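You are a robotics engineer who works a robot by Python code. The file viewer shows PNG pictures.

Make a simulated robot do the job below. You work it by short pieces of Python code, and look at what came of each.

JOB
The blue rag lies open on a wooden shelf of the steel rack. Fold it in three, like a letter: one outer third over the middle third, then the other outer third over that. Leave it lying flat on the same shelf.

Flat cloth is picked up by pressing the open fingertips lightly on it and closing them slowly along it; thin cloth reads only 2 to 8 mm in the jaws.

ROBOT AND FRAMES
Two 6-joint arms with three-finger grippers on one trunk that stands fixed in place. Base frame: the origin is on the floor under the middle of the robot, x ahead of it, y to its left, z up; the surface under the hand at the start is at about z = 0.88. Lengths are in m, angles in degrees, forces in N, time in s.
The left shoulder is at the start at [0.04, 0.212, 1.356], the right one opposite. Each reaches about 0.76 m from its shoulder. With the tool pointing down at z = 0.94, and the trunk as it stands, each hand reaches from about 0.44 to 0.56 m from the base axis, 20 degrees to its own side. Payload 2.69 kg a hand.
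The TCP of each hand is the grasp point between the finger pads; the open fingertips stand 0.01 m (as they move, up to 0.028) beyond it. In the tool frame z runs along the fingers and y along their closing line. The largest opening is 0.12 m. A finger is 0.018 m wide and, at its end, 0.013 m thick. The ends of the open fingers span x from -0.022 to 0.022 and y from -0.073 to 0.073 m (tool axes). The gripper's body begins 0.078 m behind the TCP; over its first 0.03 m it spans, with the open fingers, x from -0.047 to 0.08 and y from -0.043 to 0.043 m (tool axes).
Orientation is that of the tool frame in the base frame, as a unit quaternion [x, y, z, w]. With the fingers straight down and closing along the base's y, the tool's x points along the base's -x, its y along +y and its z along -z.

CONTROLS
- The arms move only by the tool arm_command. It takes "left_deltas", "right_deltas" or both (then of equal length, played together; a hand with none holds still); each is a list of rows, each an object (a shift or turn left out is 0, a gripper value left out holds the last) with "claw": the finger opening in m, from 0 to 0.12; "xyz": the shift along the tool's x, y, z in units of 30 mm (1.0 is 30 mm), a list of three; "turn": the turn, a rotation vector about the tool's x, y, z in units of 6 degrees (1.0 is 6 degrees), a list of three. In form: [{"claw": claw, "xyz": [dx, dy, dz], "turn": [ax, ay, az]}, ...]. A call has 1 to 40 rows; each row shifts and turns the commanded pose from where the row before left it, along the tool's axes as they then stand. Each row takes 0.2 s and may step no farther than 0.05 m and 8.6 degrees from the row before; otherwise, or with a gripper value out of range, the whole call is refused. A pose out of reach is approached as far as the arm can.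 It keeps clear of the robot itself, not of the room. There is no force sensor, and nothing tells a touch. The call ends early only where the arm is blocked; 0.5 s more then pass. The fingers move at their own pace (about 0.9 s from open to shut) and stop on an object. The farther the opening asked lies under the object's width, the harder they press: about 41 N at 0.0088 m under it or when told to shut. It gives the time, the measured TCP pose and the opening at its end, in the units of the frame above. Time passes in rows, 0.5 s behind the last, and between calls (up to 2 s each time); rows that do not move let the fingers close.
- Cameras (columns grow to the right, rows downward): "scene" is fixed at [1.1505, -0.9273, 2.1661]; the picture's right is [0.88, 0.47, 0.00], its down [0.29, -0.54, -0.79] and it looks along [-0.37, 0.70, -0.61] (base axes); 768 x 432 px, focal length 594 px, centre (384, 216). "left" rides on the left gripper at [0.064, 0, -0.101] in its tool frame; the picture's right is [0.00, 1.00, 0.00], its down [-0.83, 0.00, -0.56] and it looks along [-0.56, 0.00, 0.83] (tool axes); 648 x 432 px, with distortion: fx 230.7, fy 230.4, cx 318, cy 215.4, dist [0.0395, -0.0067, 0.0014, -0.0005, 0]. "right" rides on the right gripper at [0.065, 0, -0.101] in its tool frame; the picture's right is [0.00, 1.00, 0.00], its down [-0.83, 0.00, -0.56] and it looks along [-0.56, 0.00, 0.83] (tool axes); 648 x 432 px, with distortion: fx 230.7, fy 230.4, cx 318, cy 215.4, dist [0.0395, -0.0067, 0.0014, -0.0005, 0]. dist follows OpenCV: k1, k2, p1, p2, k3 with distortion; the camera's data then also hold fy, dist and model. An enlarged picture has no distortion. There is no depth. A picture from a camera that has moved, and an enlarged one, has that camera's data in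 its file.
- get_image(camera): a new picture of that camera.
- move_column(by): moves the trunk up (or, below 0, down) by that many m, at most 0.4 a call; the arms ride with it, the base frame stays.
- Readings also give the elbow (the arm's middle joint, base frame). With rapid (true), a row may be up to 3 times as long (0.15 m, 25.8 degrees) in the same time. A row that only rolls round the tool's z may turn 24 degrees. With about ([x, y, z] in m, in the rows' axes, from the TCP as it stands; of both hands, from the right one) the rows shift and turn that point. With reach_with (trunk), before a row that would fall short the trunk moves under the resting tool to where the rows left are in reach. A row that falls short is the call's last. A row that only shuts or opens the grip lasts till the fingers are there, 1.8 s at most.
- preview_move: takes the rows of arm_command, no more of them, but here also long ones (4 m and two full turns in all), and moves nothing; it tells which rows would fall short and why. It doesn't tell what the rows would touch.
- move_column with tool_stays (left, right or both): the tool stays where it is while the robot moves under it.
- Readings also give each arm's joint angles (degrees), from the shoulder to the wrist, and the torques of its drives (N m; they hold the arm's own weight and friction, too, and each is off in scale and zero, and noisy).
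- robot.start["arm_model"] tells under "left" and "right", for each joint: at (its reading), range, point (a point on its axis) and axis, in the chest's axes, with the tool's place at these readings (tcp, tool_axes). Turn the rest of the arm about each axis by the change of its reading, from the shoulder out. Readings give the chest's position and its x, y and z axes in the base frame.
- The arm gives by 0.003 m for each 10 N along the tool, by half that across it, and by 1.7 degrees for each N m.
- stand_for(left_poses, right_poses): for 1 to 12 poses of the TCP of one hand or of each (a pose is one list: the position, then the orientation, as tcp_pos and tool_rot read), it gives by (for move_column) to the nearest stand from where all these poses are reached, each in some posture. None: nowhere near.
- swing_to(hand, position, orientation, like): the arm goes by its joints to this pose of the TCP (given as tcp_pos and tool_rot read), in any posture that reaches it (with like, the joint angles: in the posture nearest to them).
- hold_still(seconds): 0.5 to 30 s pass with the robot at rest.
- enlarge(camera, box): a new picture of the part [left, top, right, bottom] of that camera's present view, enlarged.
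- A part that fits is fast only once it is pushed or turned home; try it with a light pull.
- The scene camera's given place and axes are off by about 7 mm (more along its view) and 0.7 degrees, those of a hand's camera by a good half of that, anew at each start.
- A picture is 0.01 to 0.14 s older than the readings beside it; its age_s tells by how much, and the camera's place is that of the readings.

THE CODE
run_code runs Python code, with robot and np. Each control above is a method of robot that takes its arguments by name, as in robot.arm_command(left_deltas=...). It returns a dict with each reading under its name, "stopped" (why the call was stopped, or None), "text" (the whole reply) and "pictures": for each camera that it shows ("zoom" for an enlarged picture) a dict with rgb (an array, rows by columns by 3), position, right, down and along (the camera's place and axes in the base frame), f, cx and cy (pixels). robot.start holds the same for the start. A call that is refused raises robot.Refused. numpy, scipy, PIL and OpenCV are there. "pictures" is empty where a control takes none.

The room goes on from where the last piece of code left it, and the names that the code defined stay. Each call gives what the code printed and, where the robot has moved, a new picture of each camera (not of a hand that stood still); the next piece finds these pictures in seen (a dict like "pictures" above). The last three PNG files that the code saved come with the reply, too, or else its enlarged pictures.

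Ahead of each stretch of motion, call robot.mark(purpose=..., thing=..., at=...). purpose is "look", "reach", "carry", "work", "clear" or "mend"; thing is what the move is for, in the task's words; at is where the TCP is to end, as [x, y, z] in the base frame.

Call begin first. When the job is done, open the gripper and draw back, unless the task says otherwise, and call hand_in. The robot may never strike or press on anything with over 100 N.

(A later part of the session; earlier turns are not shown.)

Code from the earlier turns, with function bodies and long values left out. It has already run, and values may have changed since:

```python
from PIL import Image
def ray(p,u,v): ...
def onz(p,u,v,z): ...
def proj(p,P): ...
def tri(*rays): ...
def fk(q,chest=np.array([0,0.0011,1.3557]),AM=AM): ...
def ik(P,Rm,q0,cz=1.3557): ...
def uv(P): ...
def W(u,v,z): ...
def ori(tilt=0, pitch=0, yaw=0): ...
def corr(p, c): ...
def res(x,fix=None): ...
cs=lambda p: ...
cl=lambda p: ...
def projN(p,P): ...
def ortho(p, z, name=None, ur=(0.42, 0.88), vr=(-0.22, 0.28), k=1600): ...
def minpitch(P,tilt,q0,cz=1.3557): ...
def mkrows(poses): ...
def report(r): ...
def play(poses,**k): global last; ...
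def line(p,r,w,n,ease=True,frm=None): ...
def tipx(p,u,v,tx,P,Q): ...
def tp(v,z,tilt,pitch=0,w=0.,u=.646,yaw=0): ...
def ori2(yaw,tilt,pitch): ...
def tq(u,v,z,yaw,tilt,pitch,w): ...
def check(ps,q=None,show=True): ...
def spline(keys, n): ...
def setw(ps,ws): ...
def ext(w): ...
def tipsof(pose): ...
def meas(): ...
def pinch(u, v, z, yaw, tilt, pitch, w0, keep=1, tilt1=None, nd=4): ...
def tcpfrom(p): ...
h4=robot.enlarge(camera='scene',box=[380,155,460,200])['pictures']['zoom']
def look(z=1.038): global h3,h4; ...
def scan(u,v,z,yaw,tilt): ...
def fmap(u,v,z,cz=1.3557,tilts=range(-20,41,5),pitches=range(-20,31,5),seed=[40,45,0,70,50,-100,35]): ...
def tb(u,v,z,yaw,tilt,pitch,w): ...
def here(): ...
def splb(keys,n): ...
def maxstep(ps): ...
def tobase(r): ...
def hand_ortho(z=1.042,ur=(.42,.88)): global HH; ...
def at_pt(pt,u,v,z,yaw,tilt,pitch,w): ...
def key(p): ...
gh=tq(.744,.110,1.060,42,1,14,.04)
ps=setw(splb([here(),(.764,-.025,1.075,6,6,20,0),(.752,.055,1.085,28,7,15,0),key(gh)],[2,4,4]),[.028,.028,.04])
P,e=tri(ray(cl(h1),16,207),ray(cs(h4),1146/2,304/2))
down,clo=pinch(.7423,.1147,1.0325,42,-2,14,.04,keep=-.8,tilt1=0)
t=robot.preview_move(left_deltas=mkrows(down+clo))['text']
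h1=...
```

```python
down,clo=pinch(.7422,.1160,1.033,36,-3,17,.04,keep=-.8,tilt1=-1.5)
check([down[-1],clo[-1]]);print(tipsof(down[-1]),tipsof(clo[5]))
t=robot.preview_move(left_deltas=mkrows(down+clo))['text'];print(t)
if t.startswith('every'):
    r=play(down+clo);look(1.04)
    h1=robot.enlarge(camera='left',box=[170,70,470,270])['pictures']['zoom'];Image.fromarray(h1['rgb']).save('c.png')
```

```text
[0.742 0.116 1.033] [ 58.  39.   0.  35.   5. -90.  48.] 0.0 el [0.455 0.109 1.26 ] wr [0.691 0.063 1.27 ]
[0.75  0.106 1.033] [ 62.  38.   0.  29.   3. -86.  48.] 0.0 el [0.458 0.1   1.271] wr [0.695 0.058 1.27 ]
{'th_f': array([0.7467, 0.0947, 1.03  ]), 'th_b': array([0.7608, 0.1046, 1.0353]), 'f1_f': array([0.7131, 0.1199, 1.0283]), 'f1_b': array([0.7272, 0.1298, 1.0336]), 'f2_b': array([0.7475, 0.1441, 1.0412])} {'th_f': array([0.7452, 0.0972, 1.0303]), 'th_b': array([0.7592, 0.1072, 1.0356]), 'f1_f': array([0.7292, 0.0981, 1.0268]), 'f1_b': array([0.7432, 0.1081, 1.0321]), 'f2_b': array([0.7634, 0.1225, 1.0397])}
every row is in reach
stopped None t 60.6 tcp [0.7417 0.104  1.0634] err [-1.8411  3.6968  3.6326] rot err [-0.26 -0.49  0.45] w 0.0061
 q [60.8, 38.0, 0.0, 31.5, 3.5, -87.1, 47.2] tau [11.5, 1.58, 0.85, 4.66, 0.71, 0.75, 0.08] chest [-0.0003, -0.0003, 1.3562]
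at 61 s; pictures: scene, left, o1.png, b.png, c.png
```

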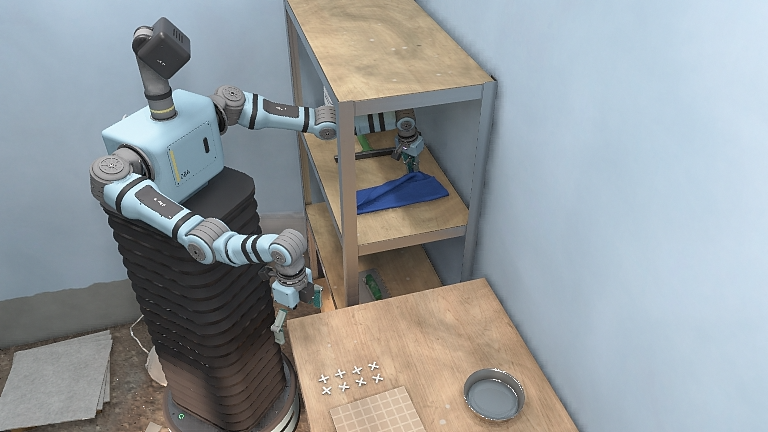

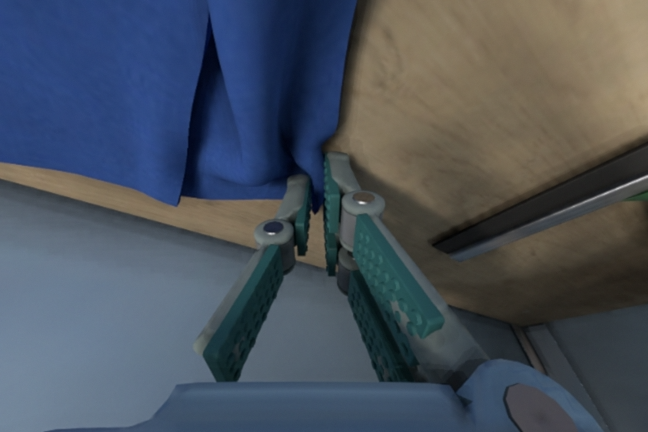

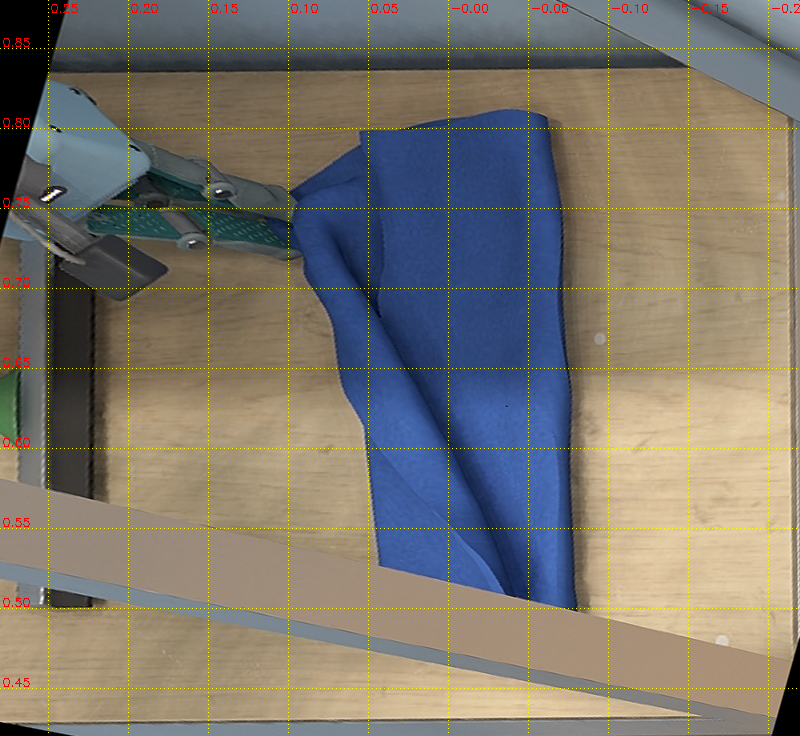

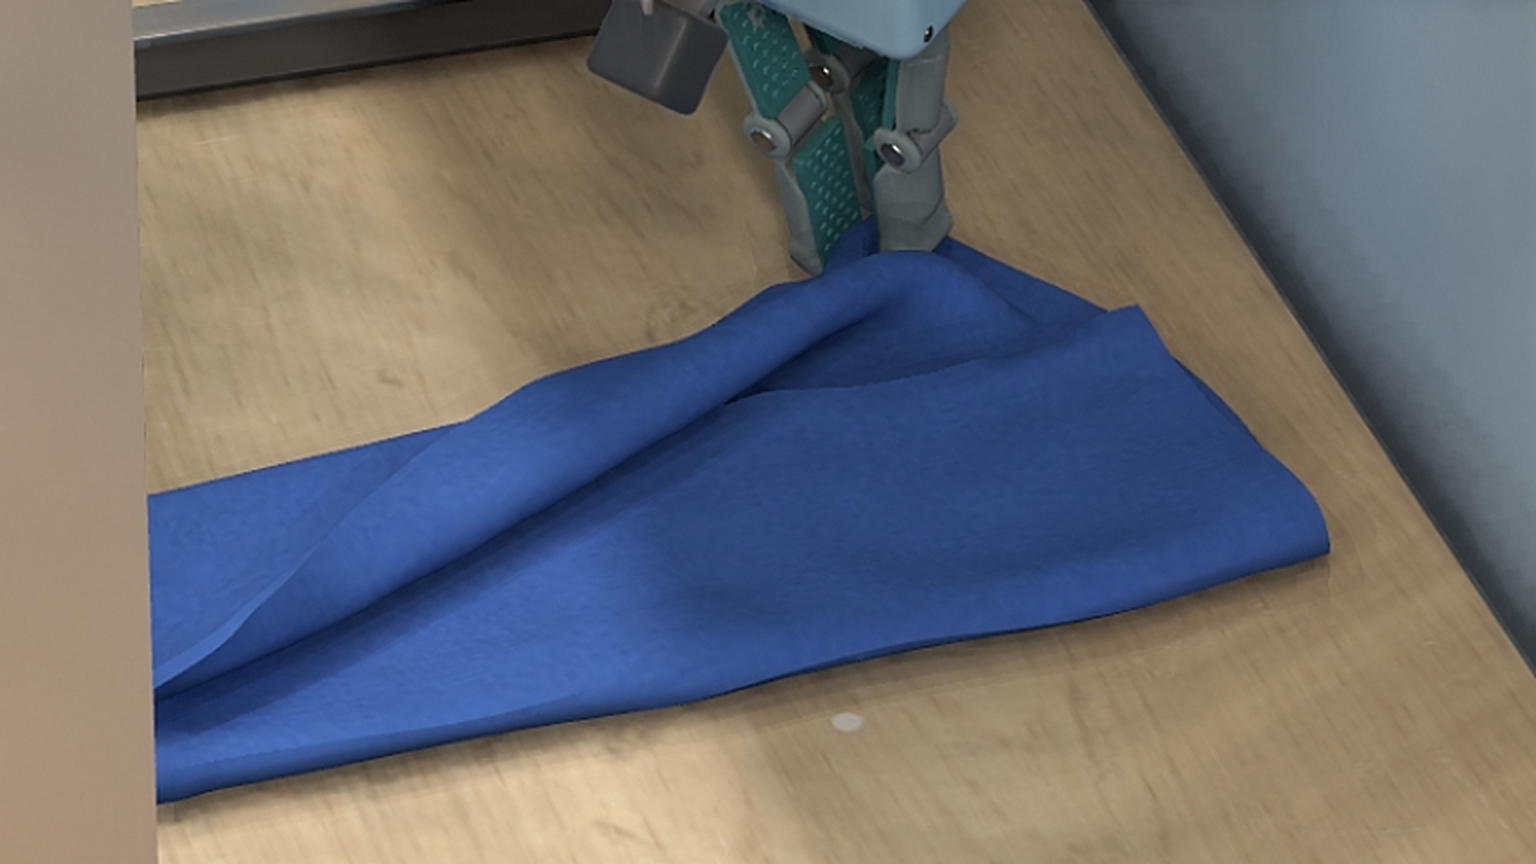

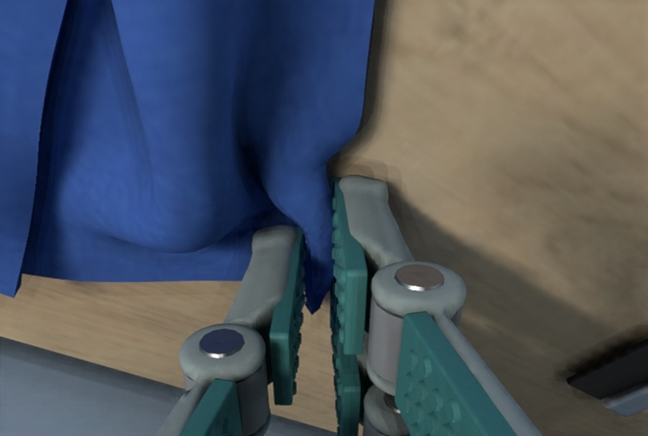

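```python
ps=setw(splb([here(),(.756,.094,1.060,27,-10,16,0),(.774,.052,1.080,14,-12,23,0),(.789,.016,1.073,5,-13,27,0),(.794,.002,1.060,2,-13,29,0)],[3,4,3,3]),[0.])
print(here());check(ps);print(maxstep(ps),tipsof((ps[-1][0],ps[-1][1],.005)))
t=robot.preview_move(left_deltas=mkrows(ps))['text'];print(t)
if t.startswith('every') and maxstep(ps)[1]<8.5:
    robot.mark(purpose='work',thing='blue rag',at=[float(a) for a in ps[-1][0]])
    r=play(ps);look(1.044)
    h1=robot.enlarge(camera='left',box=[170,70,470,270])['pictures']['zoom'];Image.fromarray(h1['rgb']).save('c.png')
```

```text
(np.float64(0.7497236512293436), np.float64(0.10564458247200063), np.float64(1.033), np.float64(37.056039825083275), np.float64(-11.362284751846829), np.float64(12.815927441583682), 0.0)
[0.751 0.103 1.043] [ 60.  38.   0.  34.   5. -89.  45.] 0.0 el [0.457 0.105 1.266] wr [0.692 0.059 1.281]
[0.753 0.099 1.052] [ 60.  38.   0.  38.   6. -90.  42.] 0.0 el [0.456 0.107 1.264] wr [0.69  0.057 1.289]
[0.756 0.094 1.06 ] [ 59.  38.   0.  40.   6. -91.  39.] 0.0 el [0.455 0.106 1.262] wr [0.688 0.052 1.295]
[0.76  0.086 1.067] [ 59.  37.   0.  42.   5. -91.  36.] 0.0 el [0.455 0.102 1.26 ] wr [0.685 0.044 1.3  ]
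[0.764 0.076 1.073] [ 60.  36.   0.  43.   3. -91.  34.] 0.0 el [0.454 0.095 1.26 ] wr [0.682 0.032 1.303]
[0.769 0.064 1.078] [ 60.  34.   0.  43.  -0. -90.  31.] 0.0 el [0.453 0.086 1.26 ] wr [0.679 0.018 1.305]
[0.774 0.052 1.08 ] [ 61.  33.   0.  42.  -2. -88.  29.] 0.0 el [0.452 0.077 1.261] wr [0.677 0.004 1.304]
[0.779 0.039 1.079] [ 63.  31.   0.  39.  -5. -85.  26.] 0.0 el [0.451 0.066 1.265] wr [ 0.676 -0.01   1.3  ]
[0.785 0.026 1.076] [ 65.  29.   0.  35.  -8. -81.  24.] 0.0 el [0.45  0.055 1.271] wr [ 0.677 -0.024  1.294]
[0.789 0.016 1.073] [ 66.  27.   0.  31. -10. -78.  23.] 0.0 el [0.45  0.046 1.277] wr [ 0.676 -0.034  1.289]
[0.791 0.01  1.069] [ 67.  26.   0.  28. -11. -75.  23.] 0.0 el [0.449 0.042 1.28 ] wr [ 0.675 -0.04   1.283]
[0.793 0.005 1.065] [ 68.  26.   0.  25. -12. -73.  23.] 0.0 el [0.449 0.038 1.283] wr [ 0.675 -0.045  1.278]
[0.794 0.002 1.06 ] [ 68.  25.   0.  24. -13. -71.  23.] 0.0 el [0.448 0.036 1.282] wr [ 0.674 -0.047  1.272]
(np.float64(0.014660924318726433), np.float64(4.008644881350331)) {'th_f': array([0.7861, 0.0002, 1.0554]), 'th_b': array([ 0.8018, -0.0012,  1.064 ]), 'f1_f': array([0.7746, 0.006 , 1.0502]), 'f1_b': array([0.7903, 0.0047, 1.0588]), 'f2_b': array([0.813 , 0.0027, 1.0713])}
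every row is in reach
stopped None t 63.8 tcp [ 0.7787 -0.0016  1.0827] err [-1.7525  1.9203 -1.1617] rot err [-0.09 -0.11 -0.  ] w 0.0042
 q [66.0, 25.7, 0.0, 28.0, -11.9, -73.3, 22.3] tau [14.79, 3.59, 1.7, 5.65, -0.42, 0.5, -0.09] chest [-0.0, -0.0003, 1.3553]
at 64 s; pictures: scene, left, o1.png, b.png, c.png
```

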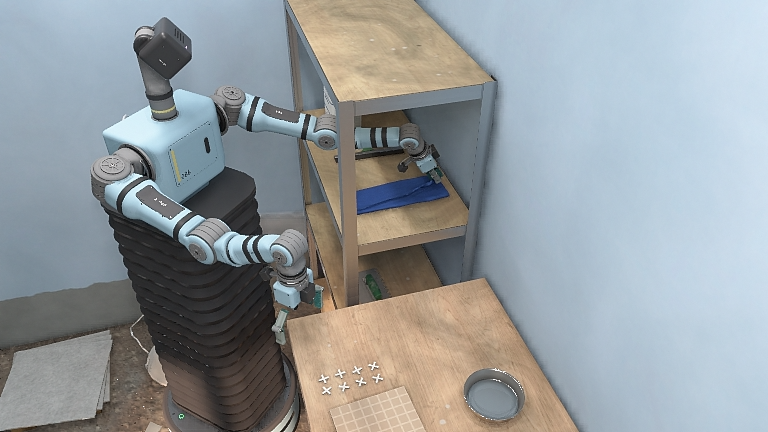

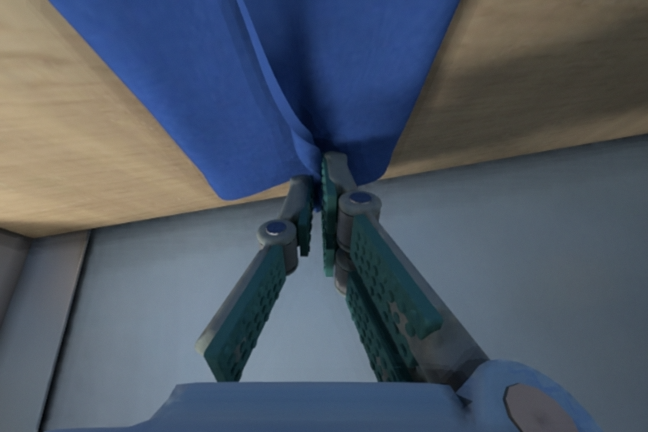

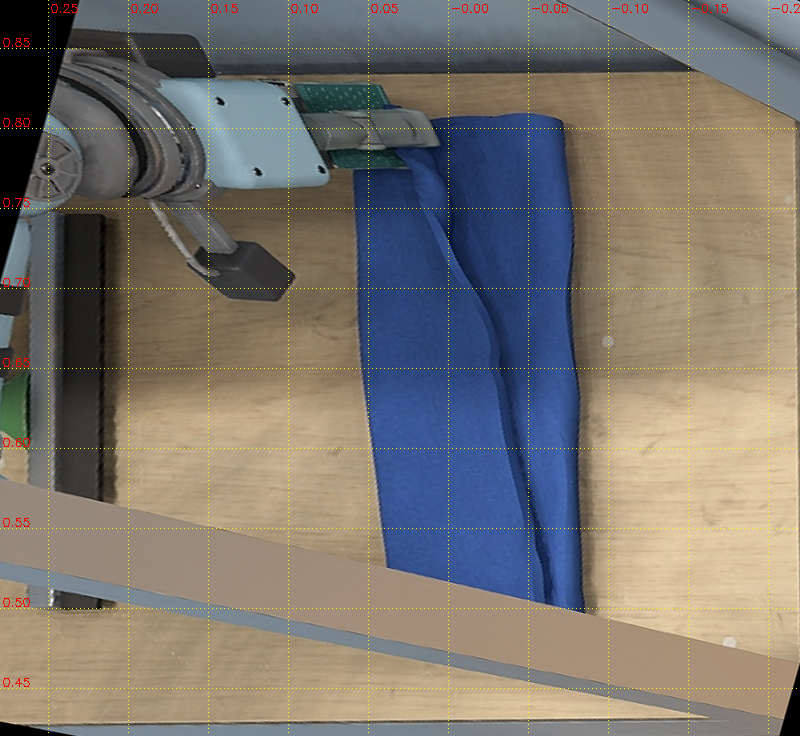

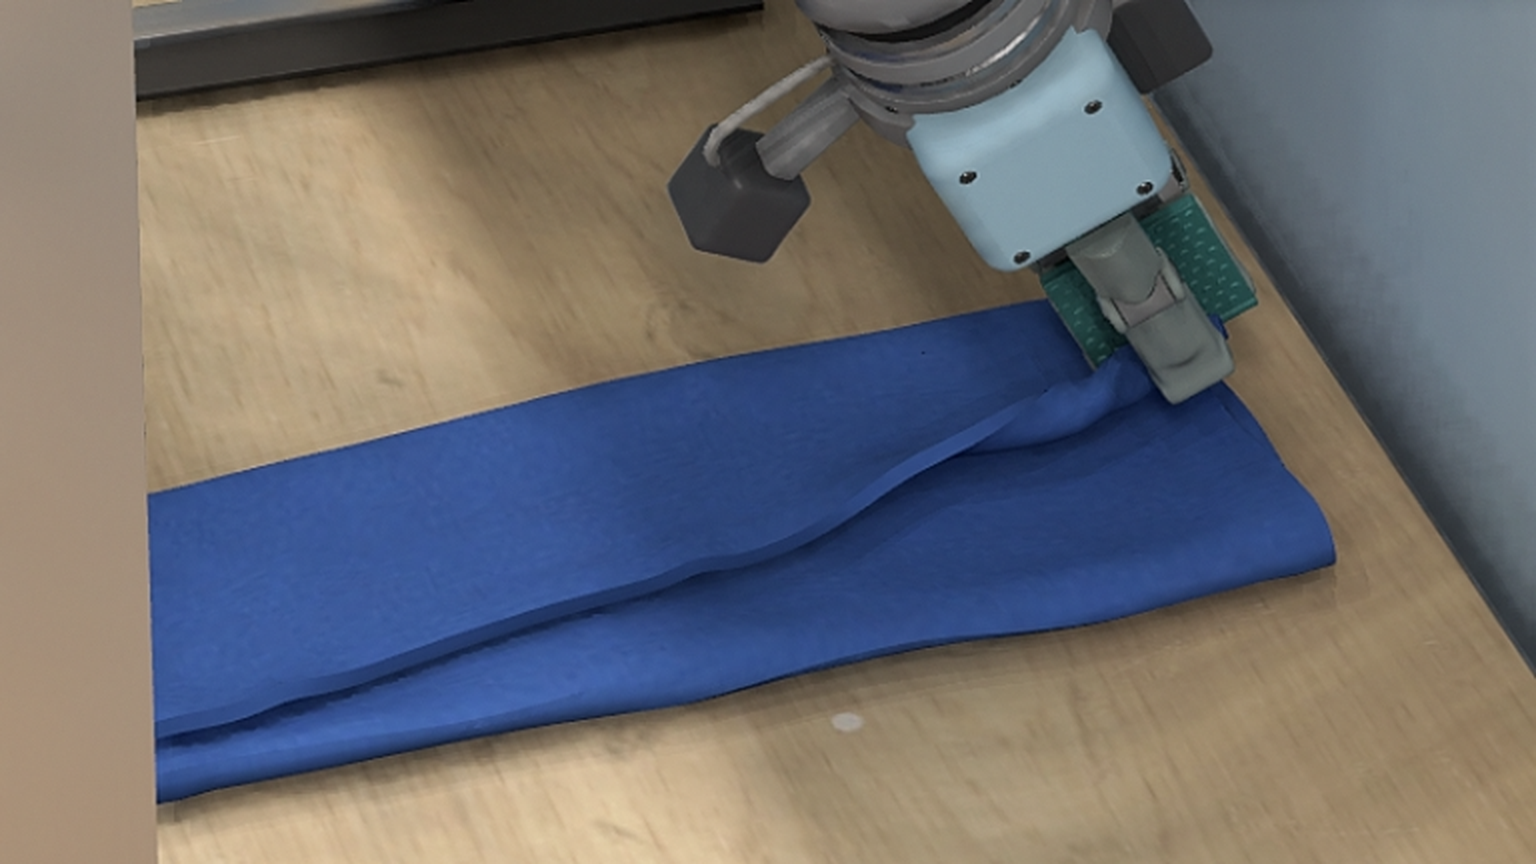

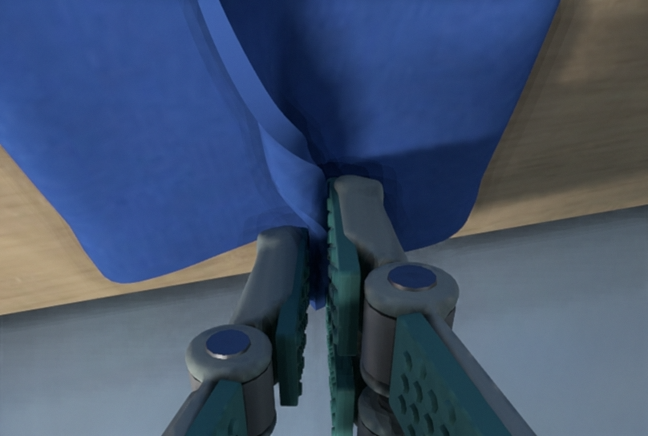

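```python
HH=seen['left']
for a in [(460,0),(425,85),(392,158)]:print('fold2',uv(onz(cl(HH),*a,1.041)))
for a in [(50,0),(130,95),(205,178)]:print('fold1',uv(onz(cl(HH),*a,1.038)))
print('edge',uv(onz(cl(HH),240,0,1.058)))
for a in [(400,437),(700,363),(1030,301)]:print('fold2 scene',uv(onz(cs(h4),a[0]/2,a[1]/2,1.044)))
for a in [(400,752),(700,702),(1030,632),(1333,562)]:print('fold1 scene',uv(onz(cs(h4),a[0]/2,a[1]/2,1.036)))
```

```text
fold2 [0.719 0.057 1.041]
fold2 [0.7501 0.0587 1.041 ]
fold2 [0.8014 0.0591 1.041 ]
fold1 [ 0.7139 -0.0694  1.038 ]
fold1 [ 0.7423 -0.0679  1.038 ]
fold1 [ 0.7972 -0.0621  1.038 ]
edge [ 0.7084 -0.0181  1.058 ]
fold2 scene [0.594  0.0444 1.044 ]
fold2 scene [0.6778 0.0551 1.044 ]
fold2 scene [0.7698 0.0587 1.044 ]
fold1 scene [ 0.5616 -0.0723  1.036 ]
fold1 scene [ 0.6381 -0.0731  1.036 ]
fold1 scene [ 0.7258 -0.068   1.036 ]
fold1 scene [ 0.8092 -0.061   1.036 ]
at 64 s; pictures: none, as the robot has not moved
```

```python
ps=setw(line(*tb(.796,-.019,1.060,3,-9,31,0),4),[0.])
check(ps)
t=robot.preview_move(left_deltas=mkrows(ps))['text'];print(t)
if t.startswith('every') and maxstep(ps)[1]<8.5:
    robot.mark(purpose='work',thing='blue rag',at=[float(a) for a in ps[-1][0]])
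    r=play(ps);look(1.044)
    for a in [(400,437),(700,363),(1030,301)]:pass
```

```text
[ 0.794 -0.002  1.06 ] [ 67.  25.   0.  25. -12. -71.  23.] 0.0 el [0.447 0.036 1.279] wr [ 0.672 -0.048  1.272]
[ 0.795 -0.009  1.06 ] [ 67.  25.   0.  27. -11. -71.  24.] 0.0 el [0.446 0.036 1.276] wr [ 0.671 -0.05   1.271]
[ 0.796 -0.015  1.06 ] [ 66.  25.   0.  28. -10. -71.  25.] 0.0 el [0.445 0.036 1.272] wr [ 0.669 -0.051  1.271]
[ 0.796 -0.019  1.06 ] [ 65.  25.   0.  29. -10. -71.  25.] 0.0 el [0.444 0.036 1.27 ] wr [ 0.668 -0.052  1.27 ]
every row is in reach
stopped None t 65.0 tcp [ 0.7803 -0.0215  1.0825] err [-1.2484  1.2442 -1.2052] rot err [-0.09 -0.12  0.13] w 0.0042
 q [64.1, 25.1, 0.0, 31.7, -9.2, -72.3, 25.1] tau [14.39, 2.62, 1.38, 5.85, -0.23, 0.58, -0.06] chest [0.0001, -0.0003, 1.3553]
at 65 s; pictures: scene, left, o1.png, b.png
```

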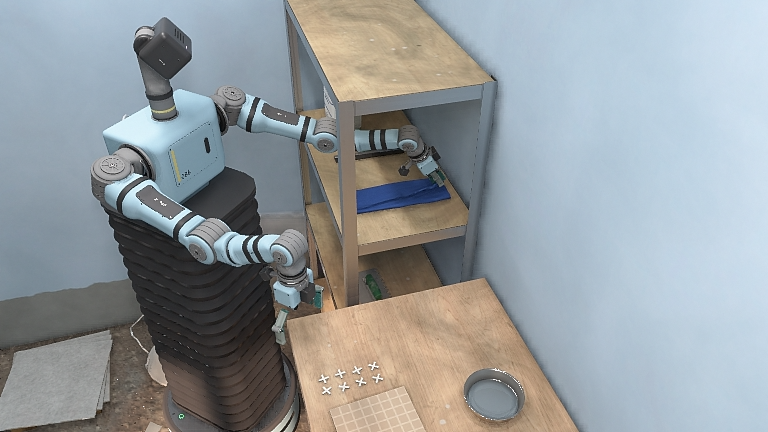

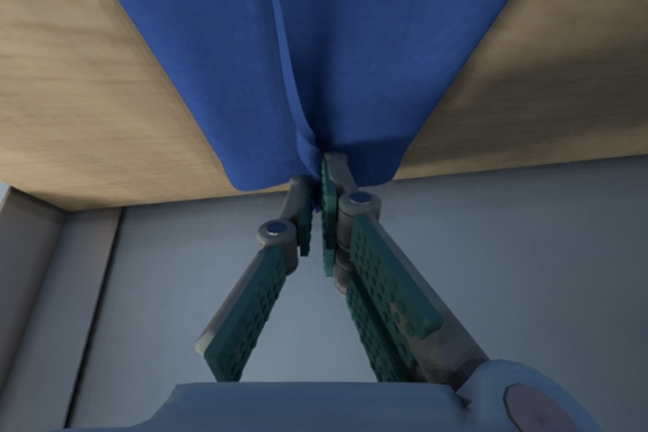

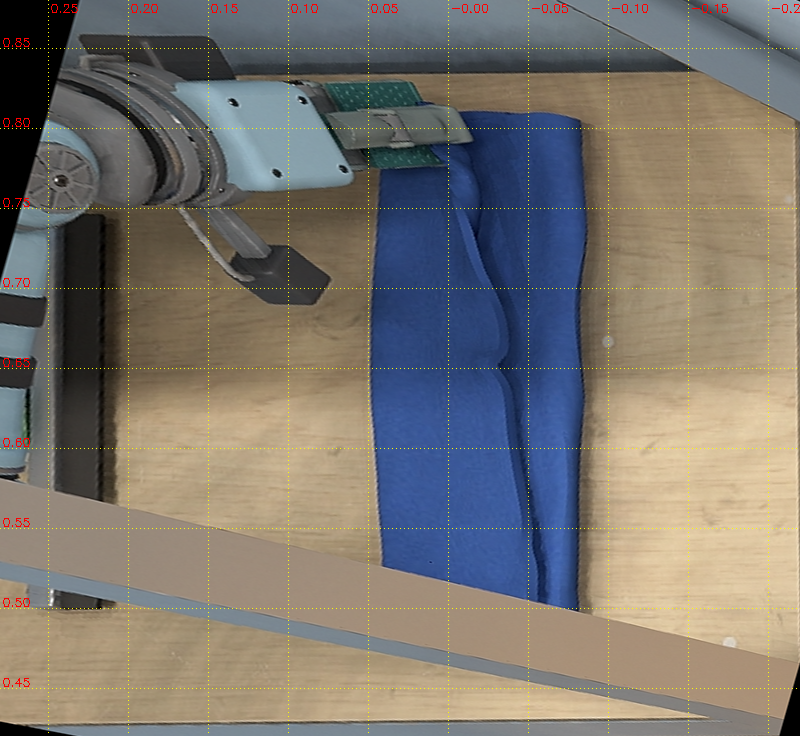

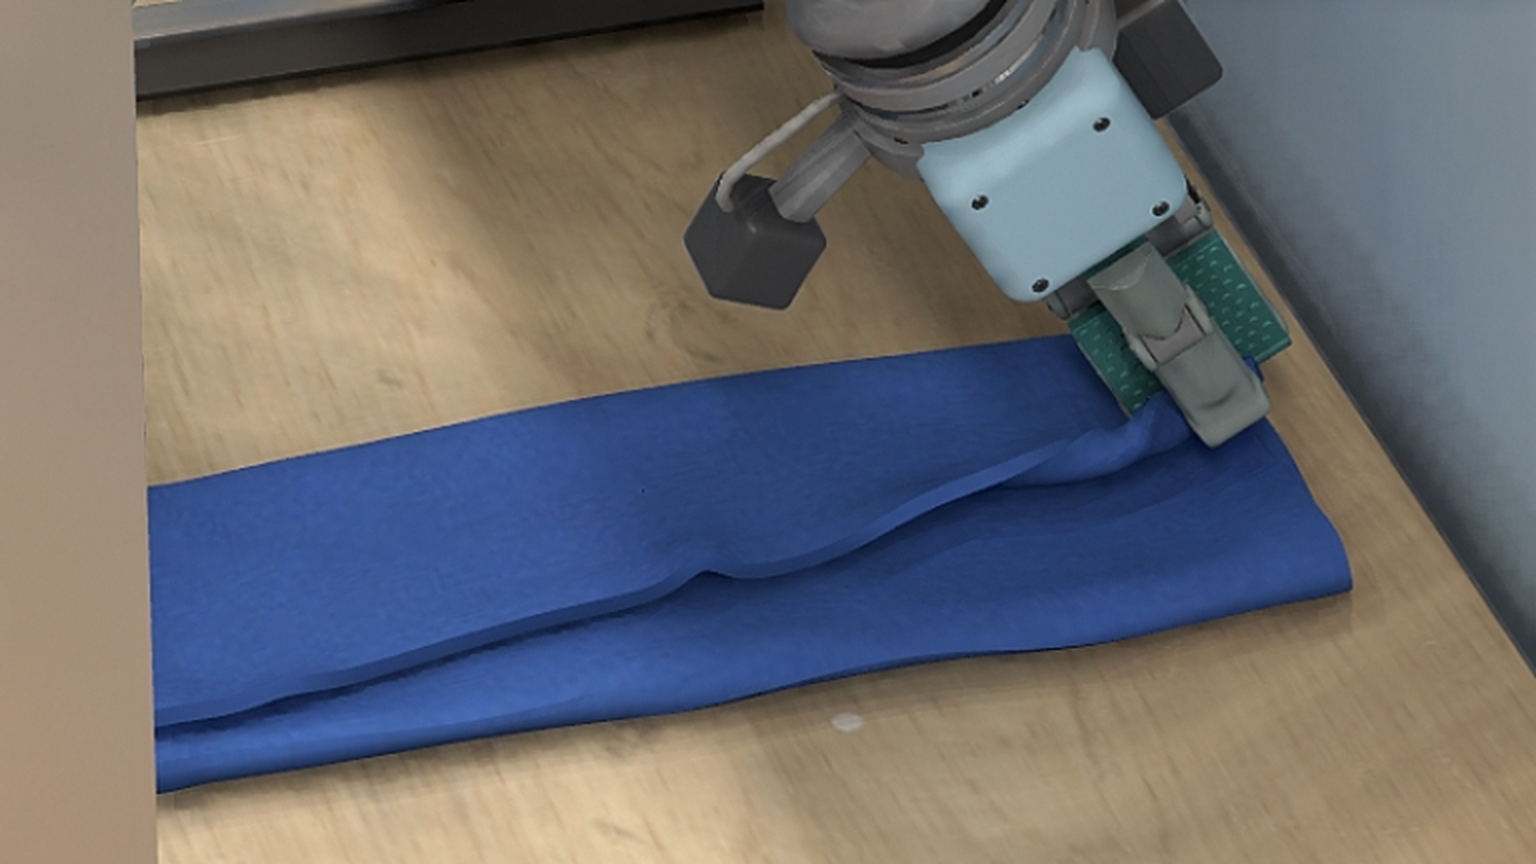

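```python
ps=setw(splb([here(),(.795,-.022,1.061,3,-5,31,0),(.792,-.078,1.063,3,0,33,0),(.745,-.075,1.092,3,8,22,0),(.645,-.03,1.115,3,20,0,0)],[2,4,3,6]),[.016,.028])
check(ps);print(tipsof(ps[1]),tipsof(ps[5]),maxstep(ps))
t=robot.preview_move(left_deltas=mkrows(ps))['text'];print(t)
```

```text
[ 0.796 -0.02   1.06 ] [ 63.  26.   0.  33.  -7. -73.  25.] 0.0 el [0.444 0.042 1.262] wr [ 0.668 -0.045  1.272]
[ 0.795 -0.022  1.061] [ 62.  26.   0.  36.  -4. -73.  25.] 0.0 el [0.444 0.047 1.258] wr [ 0.667 -0.041  1.273]
[ 0.794 -0.032  1.061] [ 62.  26.   0.  36.  -4. -73.  26.] 0.0 el [0.443 0.044 1.258] wr [ 0.665 -0.046  1.273]
[ 0.794 -0.051  1.062] [ 64.  24.   0.  33.  -5. -70.  28.] 0.0 el [0.441 0.033 1.263] wr [ 0.662 -0.061  1.272]
[ 0.793 -0.07   1.062] [ 66.  22.   0.  30.  -7. -68.  30.] 0.0 el [0.439 0.023 1.269] wr [ 0.659 -0.075  1.271]
[ 0.792 -0.078  1.063] [ 65.  22.   0.  31.  -6. -68.  31.] 0.0 el [0.438 0.022 1.266] wr [ 0.657 -0.078  1.271]
[ 0.783 -0.078  1.07 ] [ 63.  23.   0.  39.  -1. -74.  30.] 0.0 el [0.438 0.031 1.256] wr [ 0.655 -0.069  1.283]
[ 0.764 -0.077  1.082] [ 61.  25.   0.  46.   5. -83.  30.] 0.0 el [0.44  0.042 1.252] wr [ 0.653 -0.056  1.304]
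[ 0.745 -0.075  1.092] [ 60.  27.   0.  51.  11. -90.  30.] 0.0 el [0.442 0.052 1.251] wr [ 0.652 -0.043  1.32 ]
[ 0.729 -0.072  1.098] [ 59.  29.   0.  55.  17. -95.  31.] 0.0 el [0.444 0.062 1.249] wr [ 0.651 -0.03   1.33 ]
[ 0.712 -0.067  1.103] [  58.   31.    0.   58.   23. -100.   32.] 0.0 el [0.446 0.075 1.247] wr [ 0.65  -0.015  1.338]
[ 0.696 -0.06   1.108] [  57.   34.    0.   61.   29. -104.   34.] 0.0 el [0.447 0.088 1.245] wr [0.649 0.001 1.344]
[ 0.679 -0.051  1.112] [  55.   37.    0.   64.   36. -107.   35.] 0.0 el [0.448 0.104 1.243] wr [0.648 0.019 1.348]
[ 0.662 -0.041  1.114] [  53.   40.    0.   66.   43. -110.   37.] 0.0 el [0.448 0.121 1.242] wr [0.646 0.037 1.349]
[ 0.645 -0.03   1.115] [  50.   43.    0.   68.   50. -112.   39.] 0.0 el [0.447 0.139 1.24 ] wr [0.645 0.055 1.348]
{'th_f': array([ 0.7878, -0.036 ,  1.0556]), 'th_b': array([ 0.8033, -0.0359,  1.0649]), 'f1_f': array([ 0.7755, -0.0082,  1.0506]), 'f1_b': array([ 0.7909, -0.0081,  1.0599]), 'f2_b': array([ 0.8131, -0.0079,  1.0733])} {'th_f': array([ 0.785 , -0.0925,  1.0586]), 'th_b': array([ 0.8001, -0.0915,  1.0684]), 'f1_f': array([ 0.7729, -0.0652,  1.0508]), 'f1_b': array([ 0.788 , -0.0642,  1.0606]), 'f2_b': array([ 0.8097, -0.0629,  1.0747])} (np.float64(0.021641169730016594), np.float64(5.365324905835168))
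every row is in reach
at 65 s; pictures: scene
```

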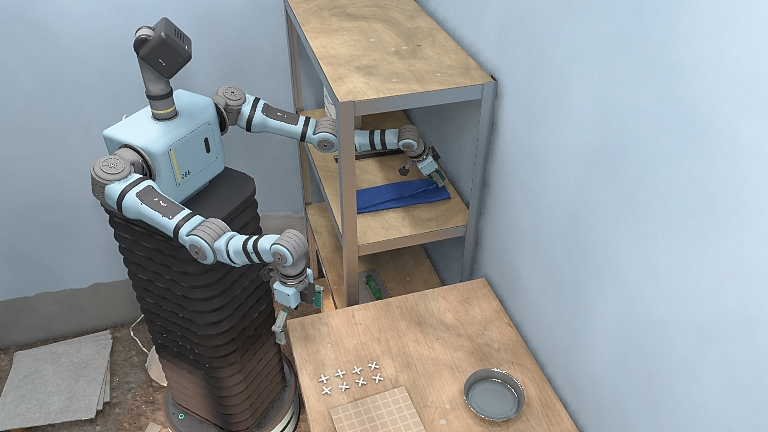

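```python
robot.mark(purpose='clear',thing='blue rag',at=[float(a) for a in ps[-1][0]])
r=play(ps);look(1.044);hand_ortho(1.044)
```

```text
stopped None t 68.5 tcp [ 0.6438 -0.0203  1.142 ] err [-1.1655  0.0741  0.6886] rot err [-0.29 -0.31  0.21] w 0.028
 q [50.0, 42.8, 0.0, 68.8, 50.1, -112.2, 38.9] tau [11.5, 5.15, 1.74, 4.33, 0.48, 0.19, 0.02] chest [-0.0003, 0.0005, 1.3562]
at 68 s; pictures: scene, left, o1.png, b.png, o2.png
```

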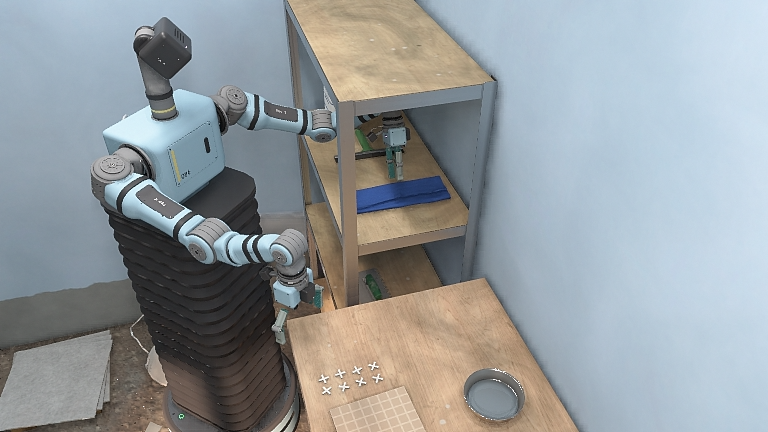

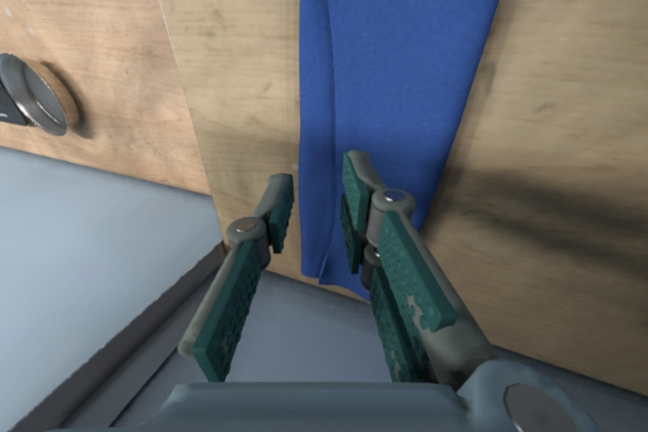

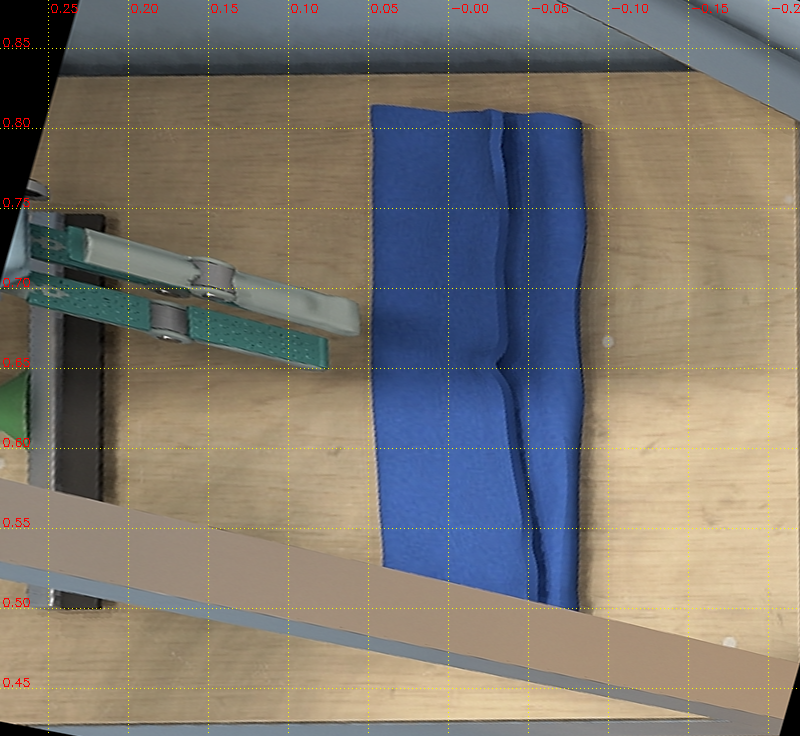

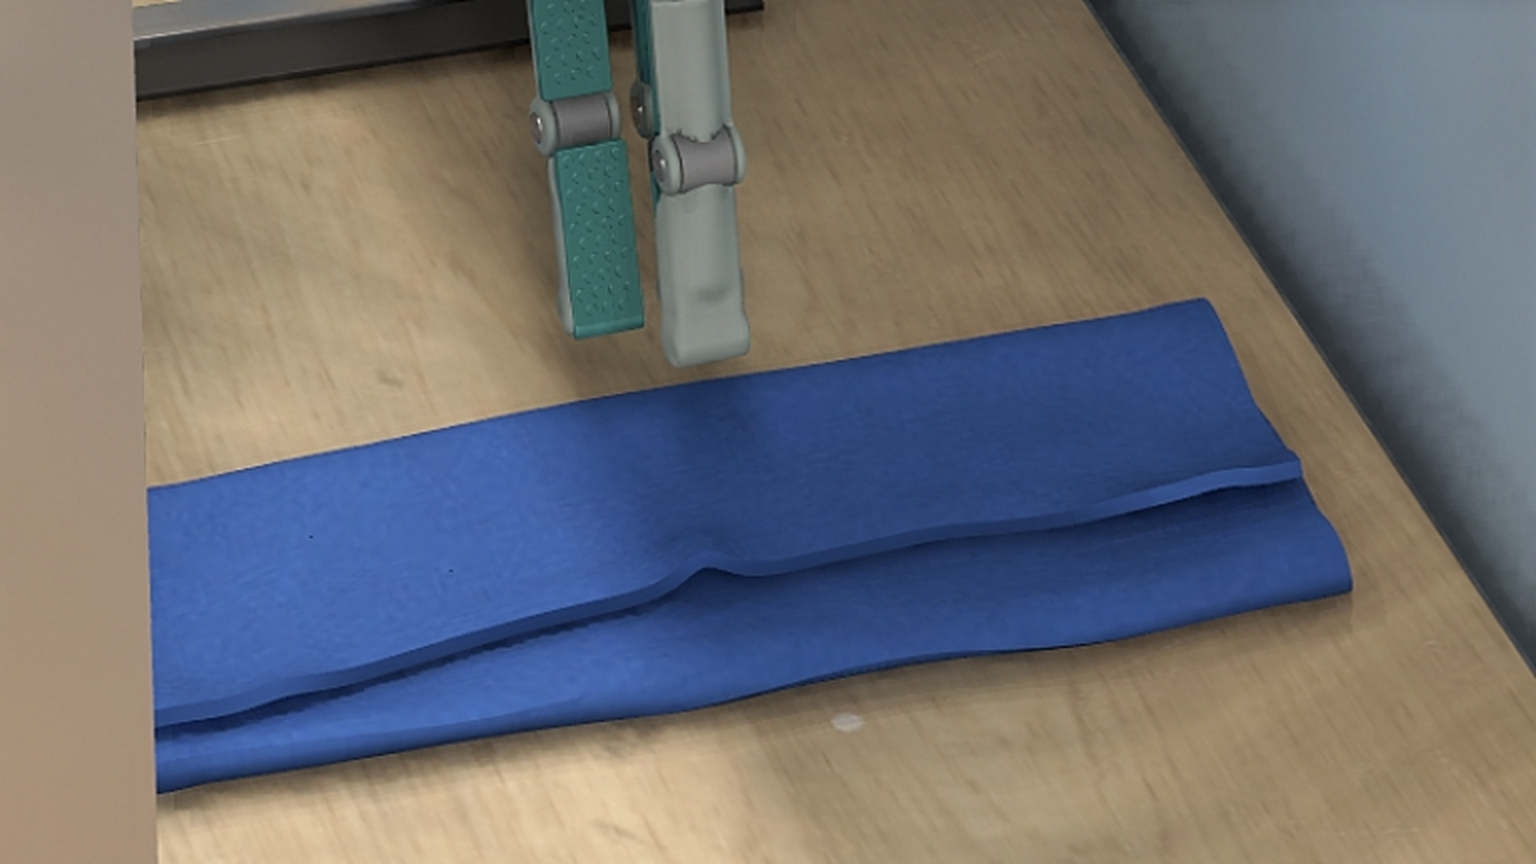

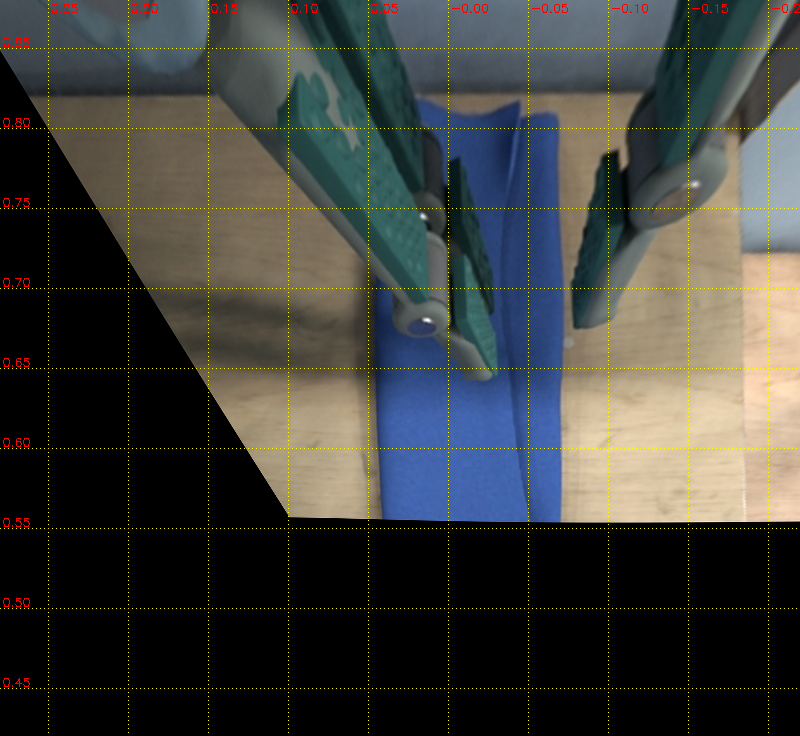

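```python
h1=robot.enlarge(camera='left',box=[270,0,520,310])['pictures']['zoom']
im=ortho(cl(h1),1.043,None,ur=(.54,.84),vr=(-.1,.07),k=3000)
h5=robot.enlarge(camera='scene',box=[355,170,460,218])['pictures']['zoom']
im2=ortho(cs(h5),1.043,None,ur=(.54,.84),vr=(-.1,.07),k=3000)
Image.fromarray(np.clip(np.hstack([im,im2]).astype(float)*1.5,0,255).astype('uint8')).save('c.png')
```

```text
at 68 s; pictures: c.png
```

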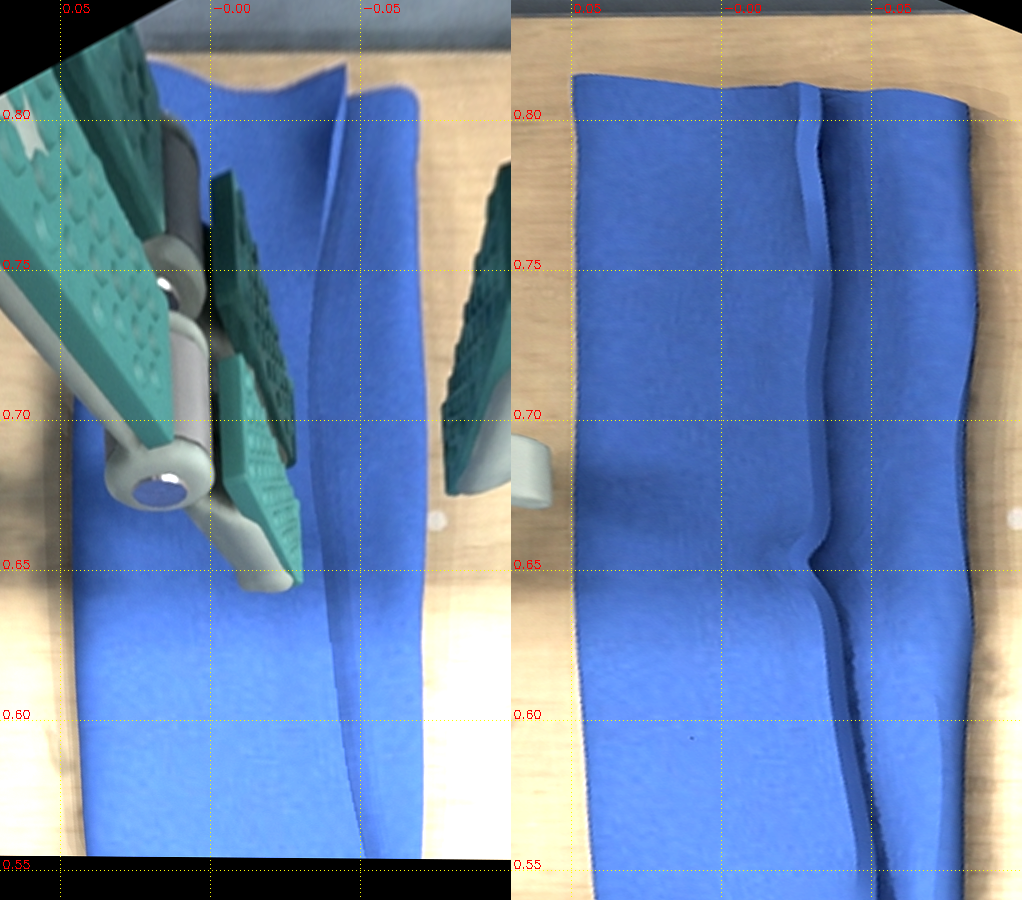

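```python
g=tq(.715,-.0195,1.0432,0,-4,10,.036);gh=tq(.714,-.0195,1.066,0,0,10,.036)
ps=setw(splb([here(),key(gh),key(g)],[5,4]),[.036])
check(ps);print(tipsof(g),maxstep(ps))
t=robot.preview_move(left_deltas=mkrows(ps))['text'];print(t)
if t.startswith('every') and maxstep(ps)[1]<8.5:
    robot.mark(purpose='mend',thing='blue rag',at=[float(a) for a in ps[-1][0]])
    r=play(ps);look(1.044);print(tipsof(meas()))
    h1=robot.enlarge(camera='left',box=[200,100,440,260])['pictures']['zoom'];Image.fromarray(h1['rgb']).save('c.png')
```

```text
[ 0.666 -0.027  1.103] [  54.   39.    0.   63.   38. -111.   33.] 0.0 el [0.449 0.116 1.244] wr [0.653 0.035 1.343]
[ 0.684 -0.024  1.092] [  57.   36.    0.   57.   28. -108.   28.] 0.0 el [0.45  0.097 1.249] wr [0.66  0.017 1.336]
[ 0.7   -0.022  1.083] [  59.   33.    0.   51.   20. -104.   24.] 0.0 el [0.45  0.081 1.255] wr [0.665 0.002 1.327]
[ 0.71  -0.02   1.074] [  61.   31.    0.   46.   14. -101.   22.] 0.0 el [0.45  0.069 1.26 ] wr [ 0.669 -0.011  1.319]
[ 0.714 -0.02   1.066] [ 63.  30.   0.  42.  10. -98.  21.] 0.0 el [0.449 0.062 1.263] wr [ 0.671 -0.02   1.311]
[ 0.714 -0.02   1.059] [ 63.  29.   0.  40.   8. -97.  21.] 0.0 el [0.449 0.056 1.265] wr [ 0.671 -0.026  1.304]
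[ 0.715 -0.02   1.053] [ 64.  28.   0.  38.   6. -95.  21.] 0.0 el [0.448 0.052 1.267] wr [ 0.672 -0.031  1.297]
[ 0.715 -0.02   1.048] [ 64.  27.   0.  36.   5. -94.  21.] 0.0 el [0.448 0.049 1.268] wr [ 0.672 -0.035  1.292]
[ 0.715 -0.02   1.043] [ 64.  27.   0.  34.   4. -93.  21.] 0.0 el [0.447 0.047 1.268] wr [ 0.672 -0.037  1.287]
{'th_f': array([ 0.706 , -0.0374,  1.0409]), 'th_b': array([ 0.7238, -0.0376,  1.044 ]), 'f1_f': array([ 0.6932, -0.0013,  1.0411]), 'f1_b': array([ 0.711 , -0.0015,  1.0443]), 'f2_b': array([ 0.7366, -0.0018,  1.0488])} (np.float64(0.022162389305041122), np.float64(6.327692196124421))
every row is in reach
stopped None t 70.9 tcp [ 0.7104 -0.0216  1.0718] err [ 0.2555 -0.1634  1.0926] rot err [-0.07 -0.09  0.09] w 0.0363
 q [64.2, 27.3, 0.0, 34.8, 4.2, -93.3, 20.4] tau [13.13, 2.93, 1.59, 5.36, -0.08, 0.09, -0.08] chest [-0.0008, -0.0011, 1.3561]
{'th_f': array([ 0.7063, -0.0376,  1.0419]), 'th_b': array([ 0.724 , -0.0379,  1.0451]), 'f1_f': array([ 0.6936, -0.0013,  1.0423]), 'f1_b': array([ 0.7113, -0.0015,  1.0454]), 'f2_b': array([ 0.7369, -0.0019,  1.0499])}
at 71 s; pictures: scene, left, o1.png, b.png, c.png
```

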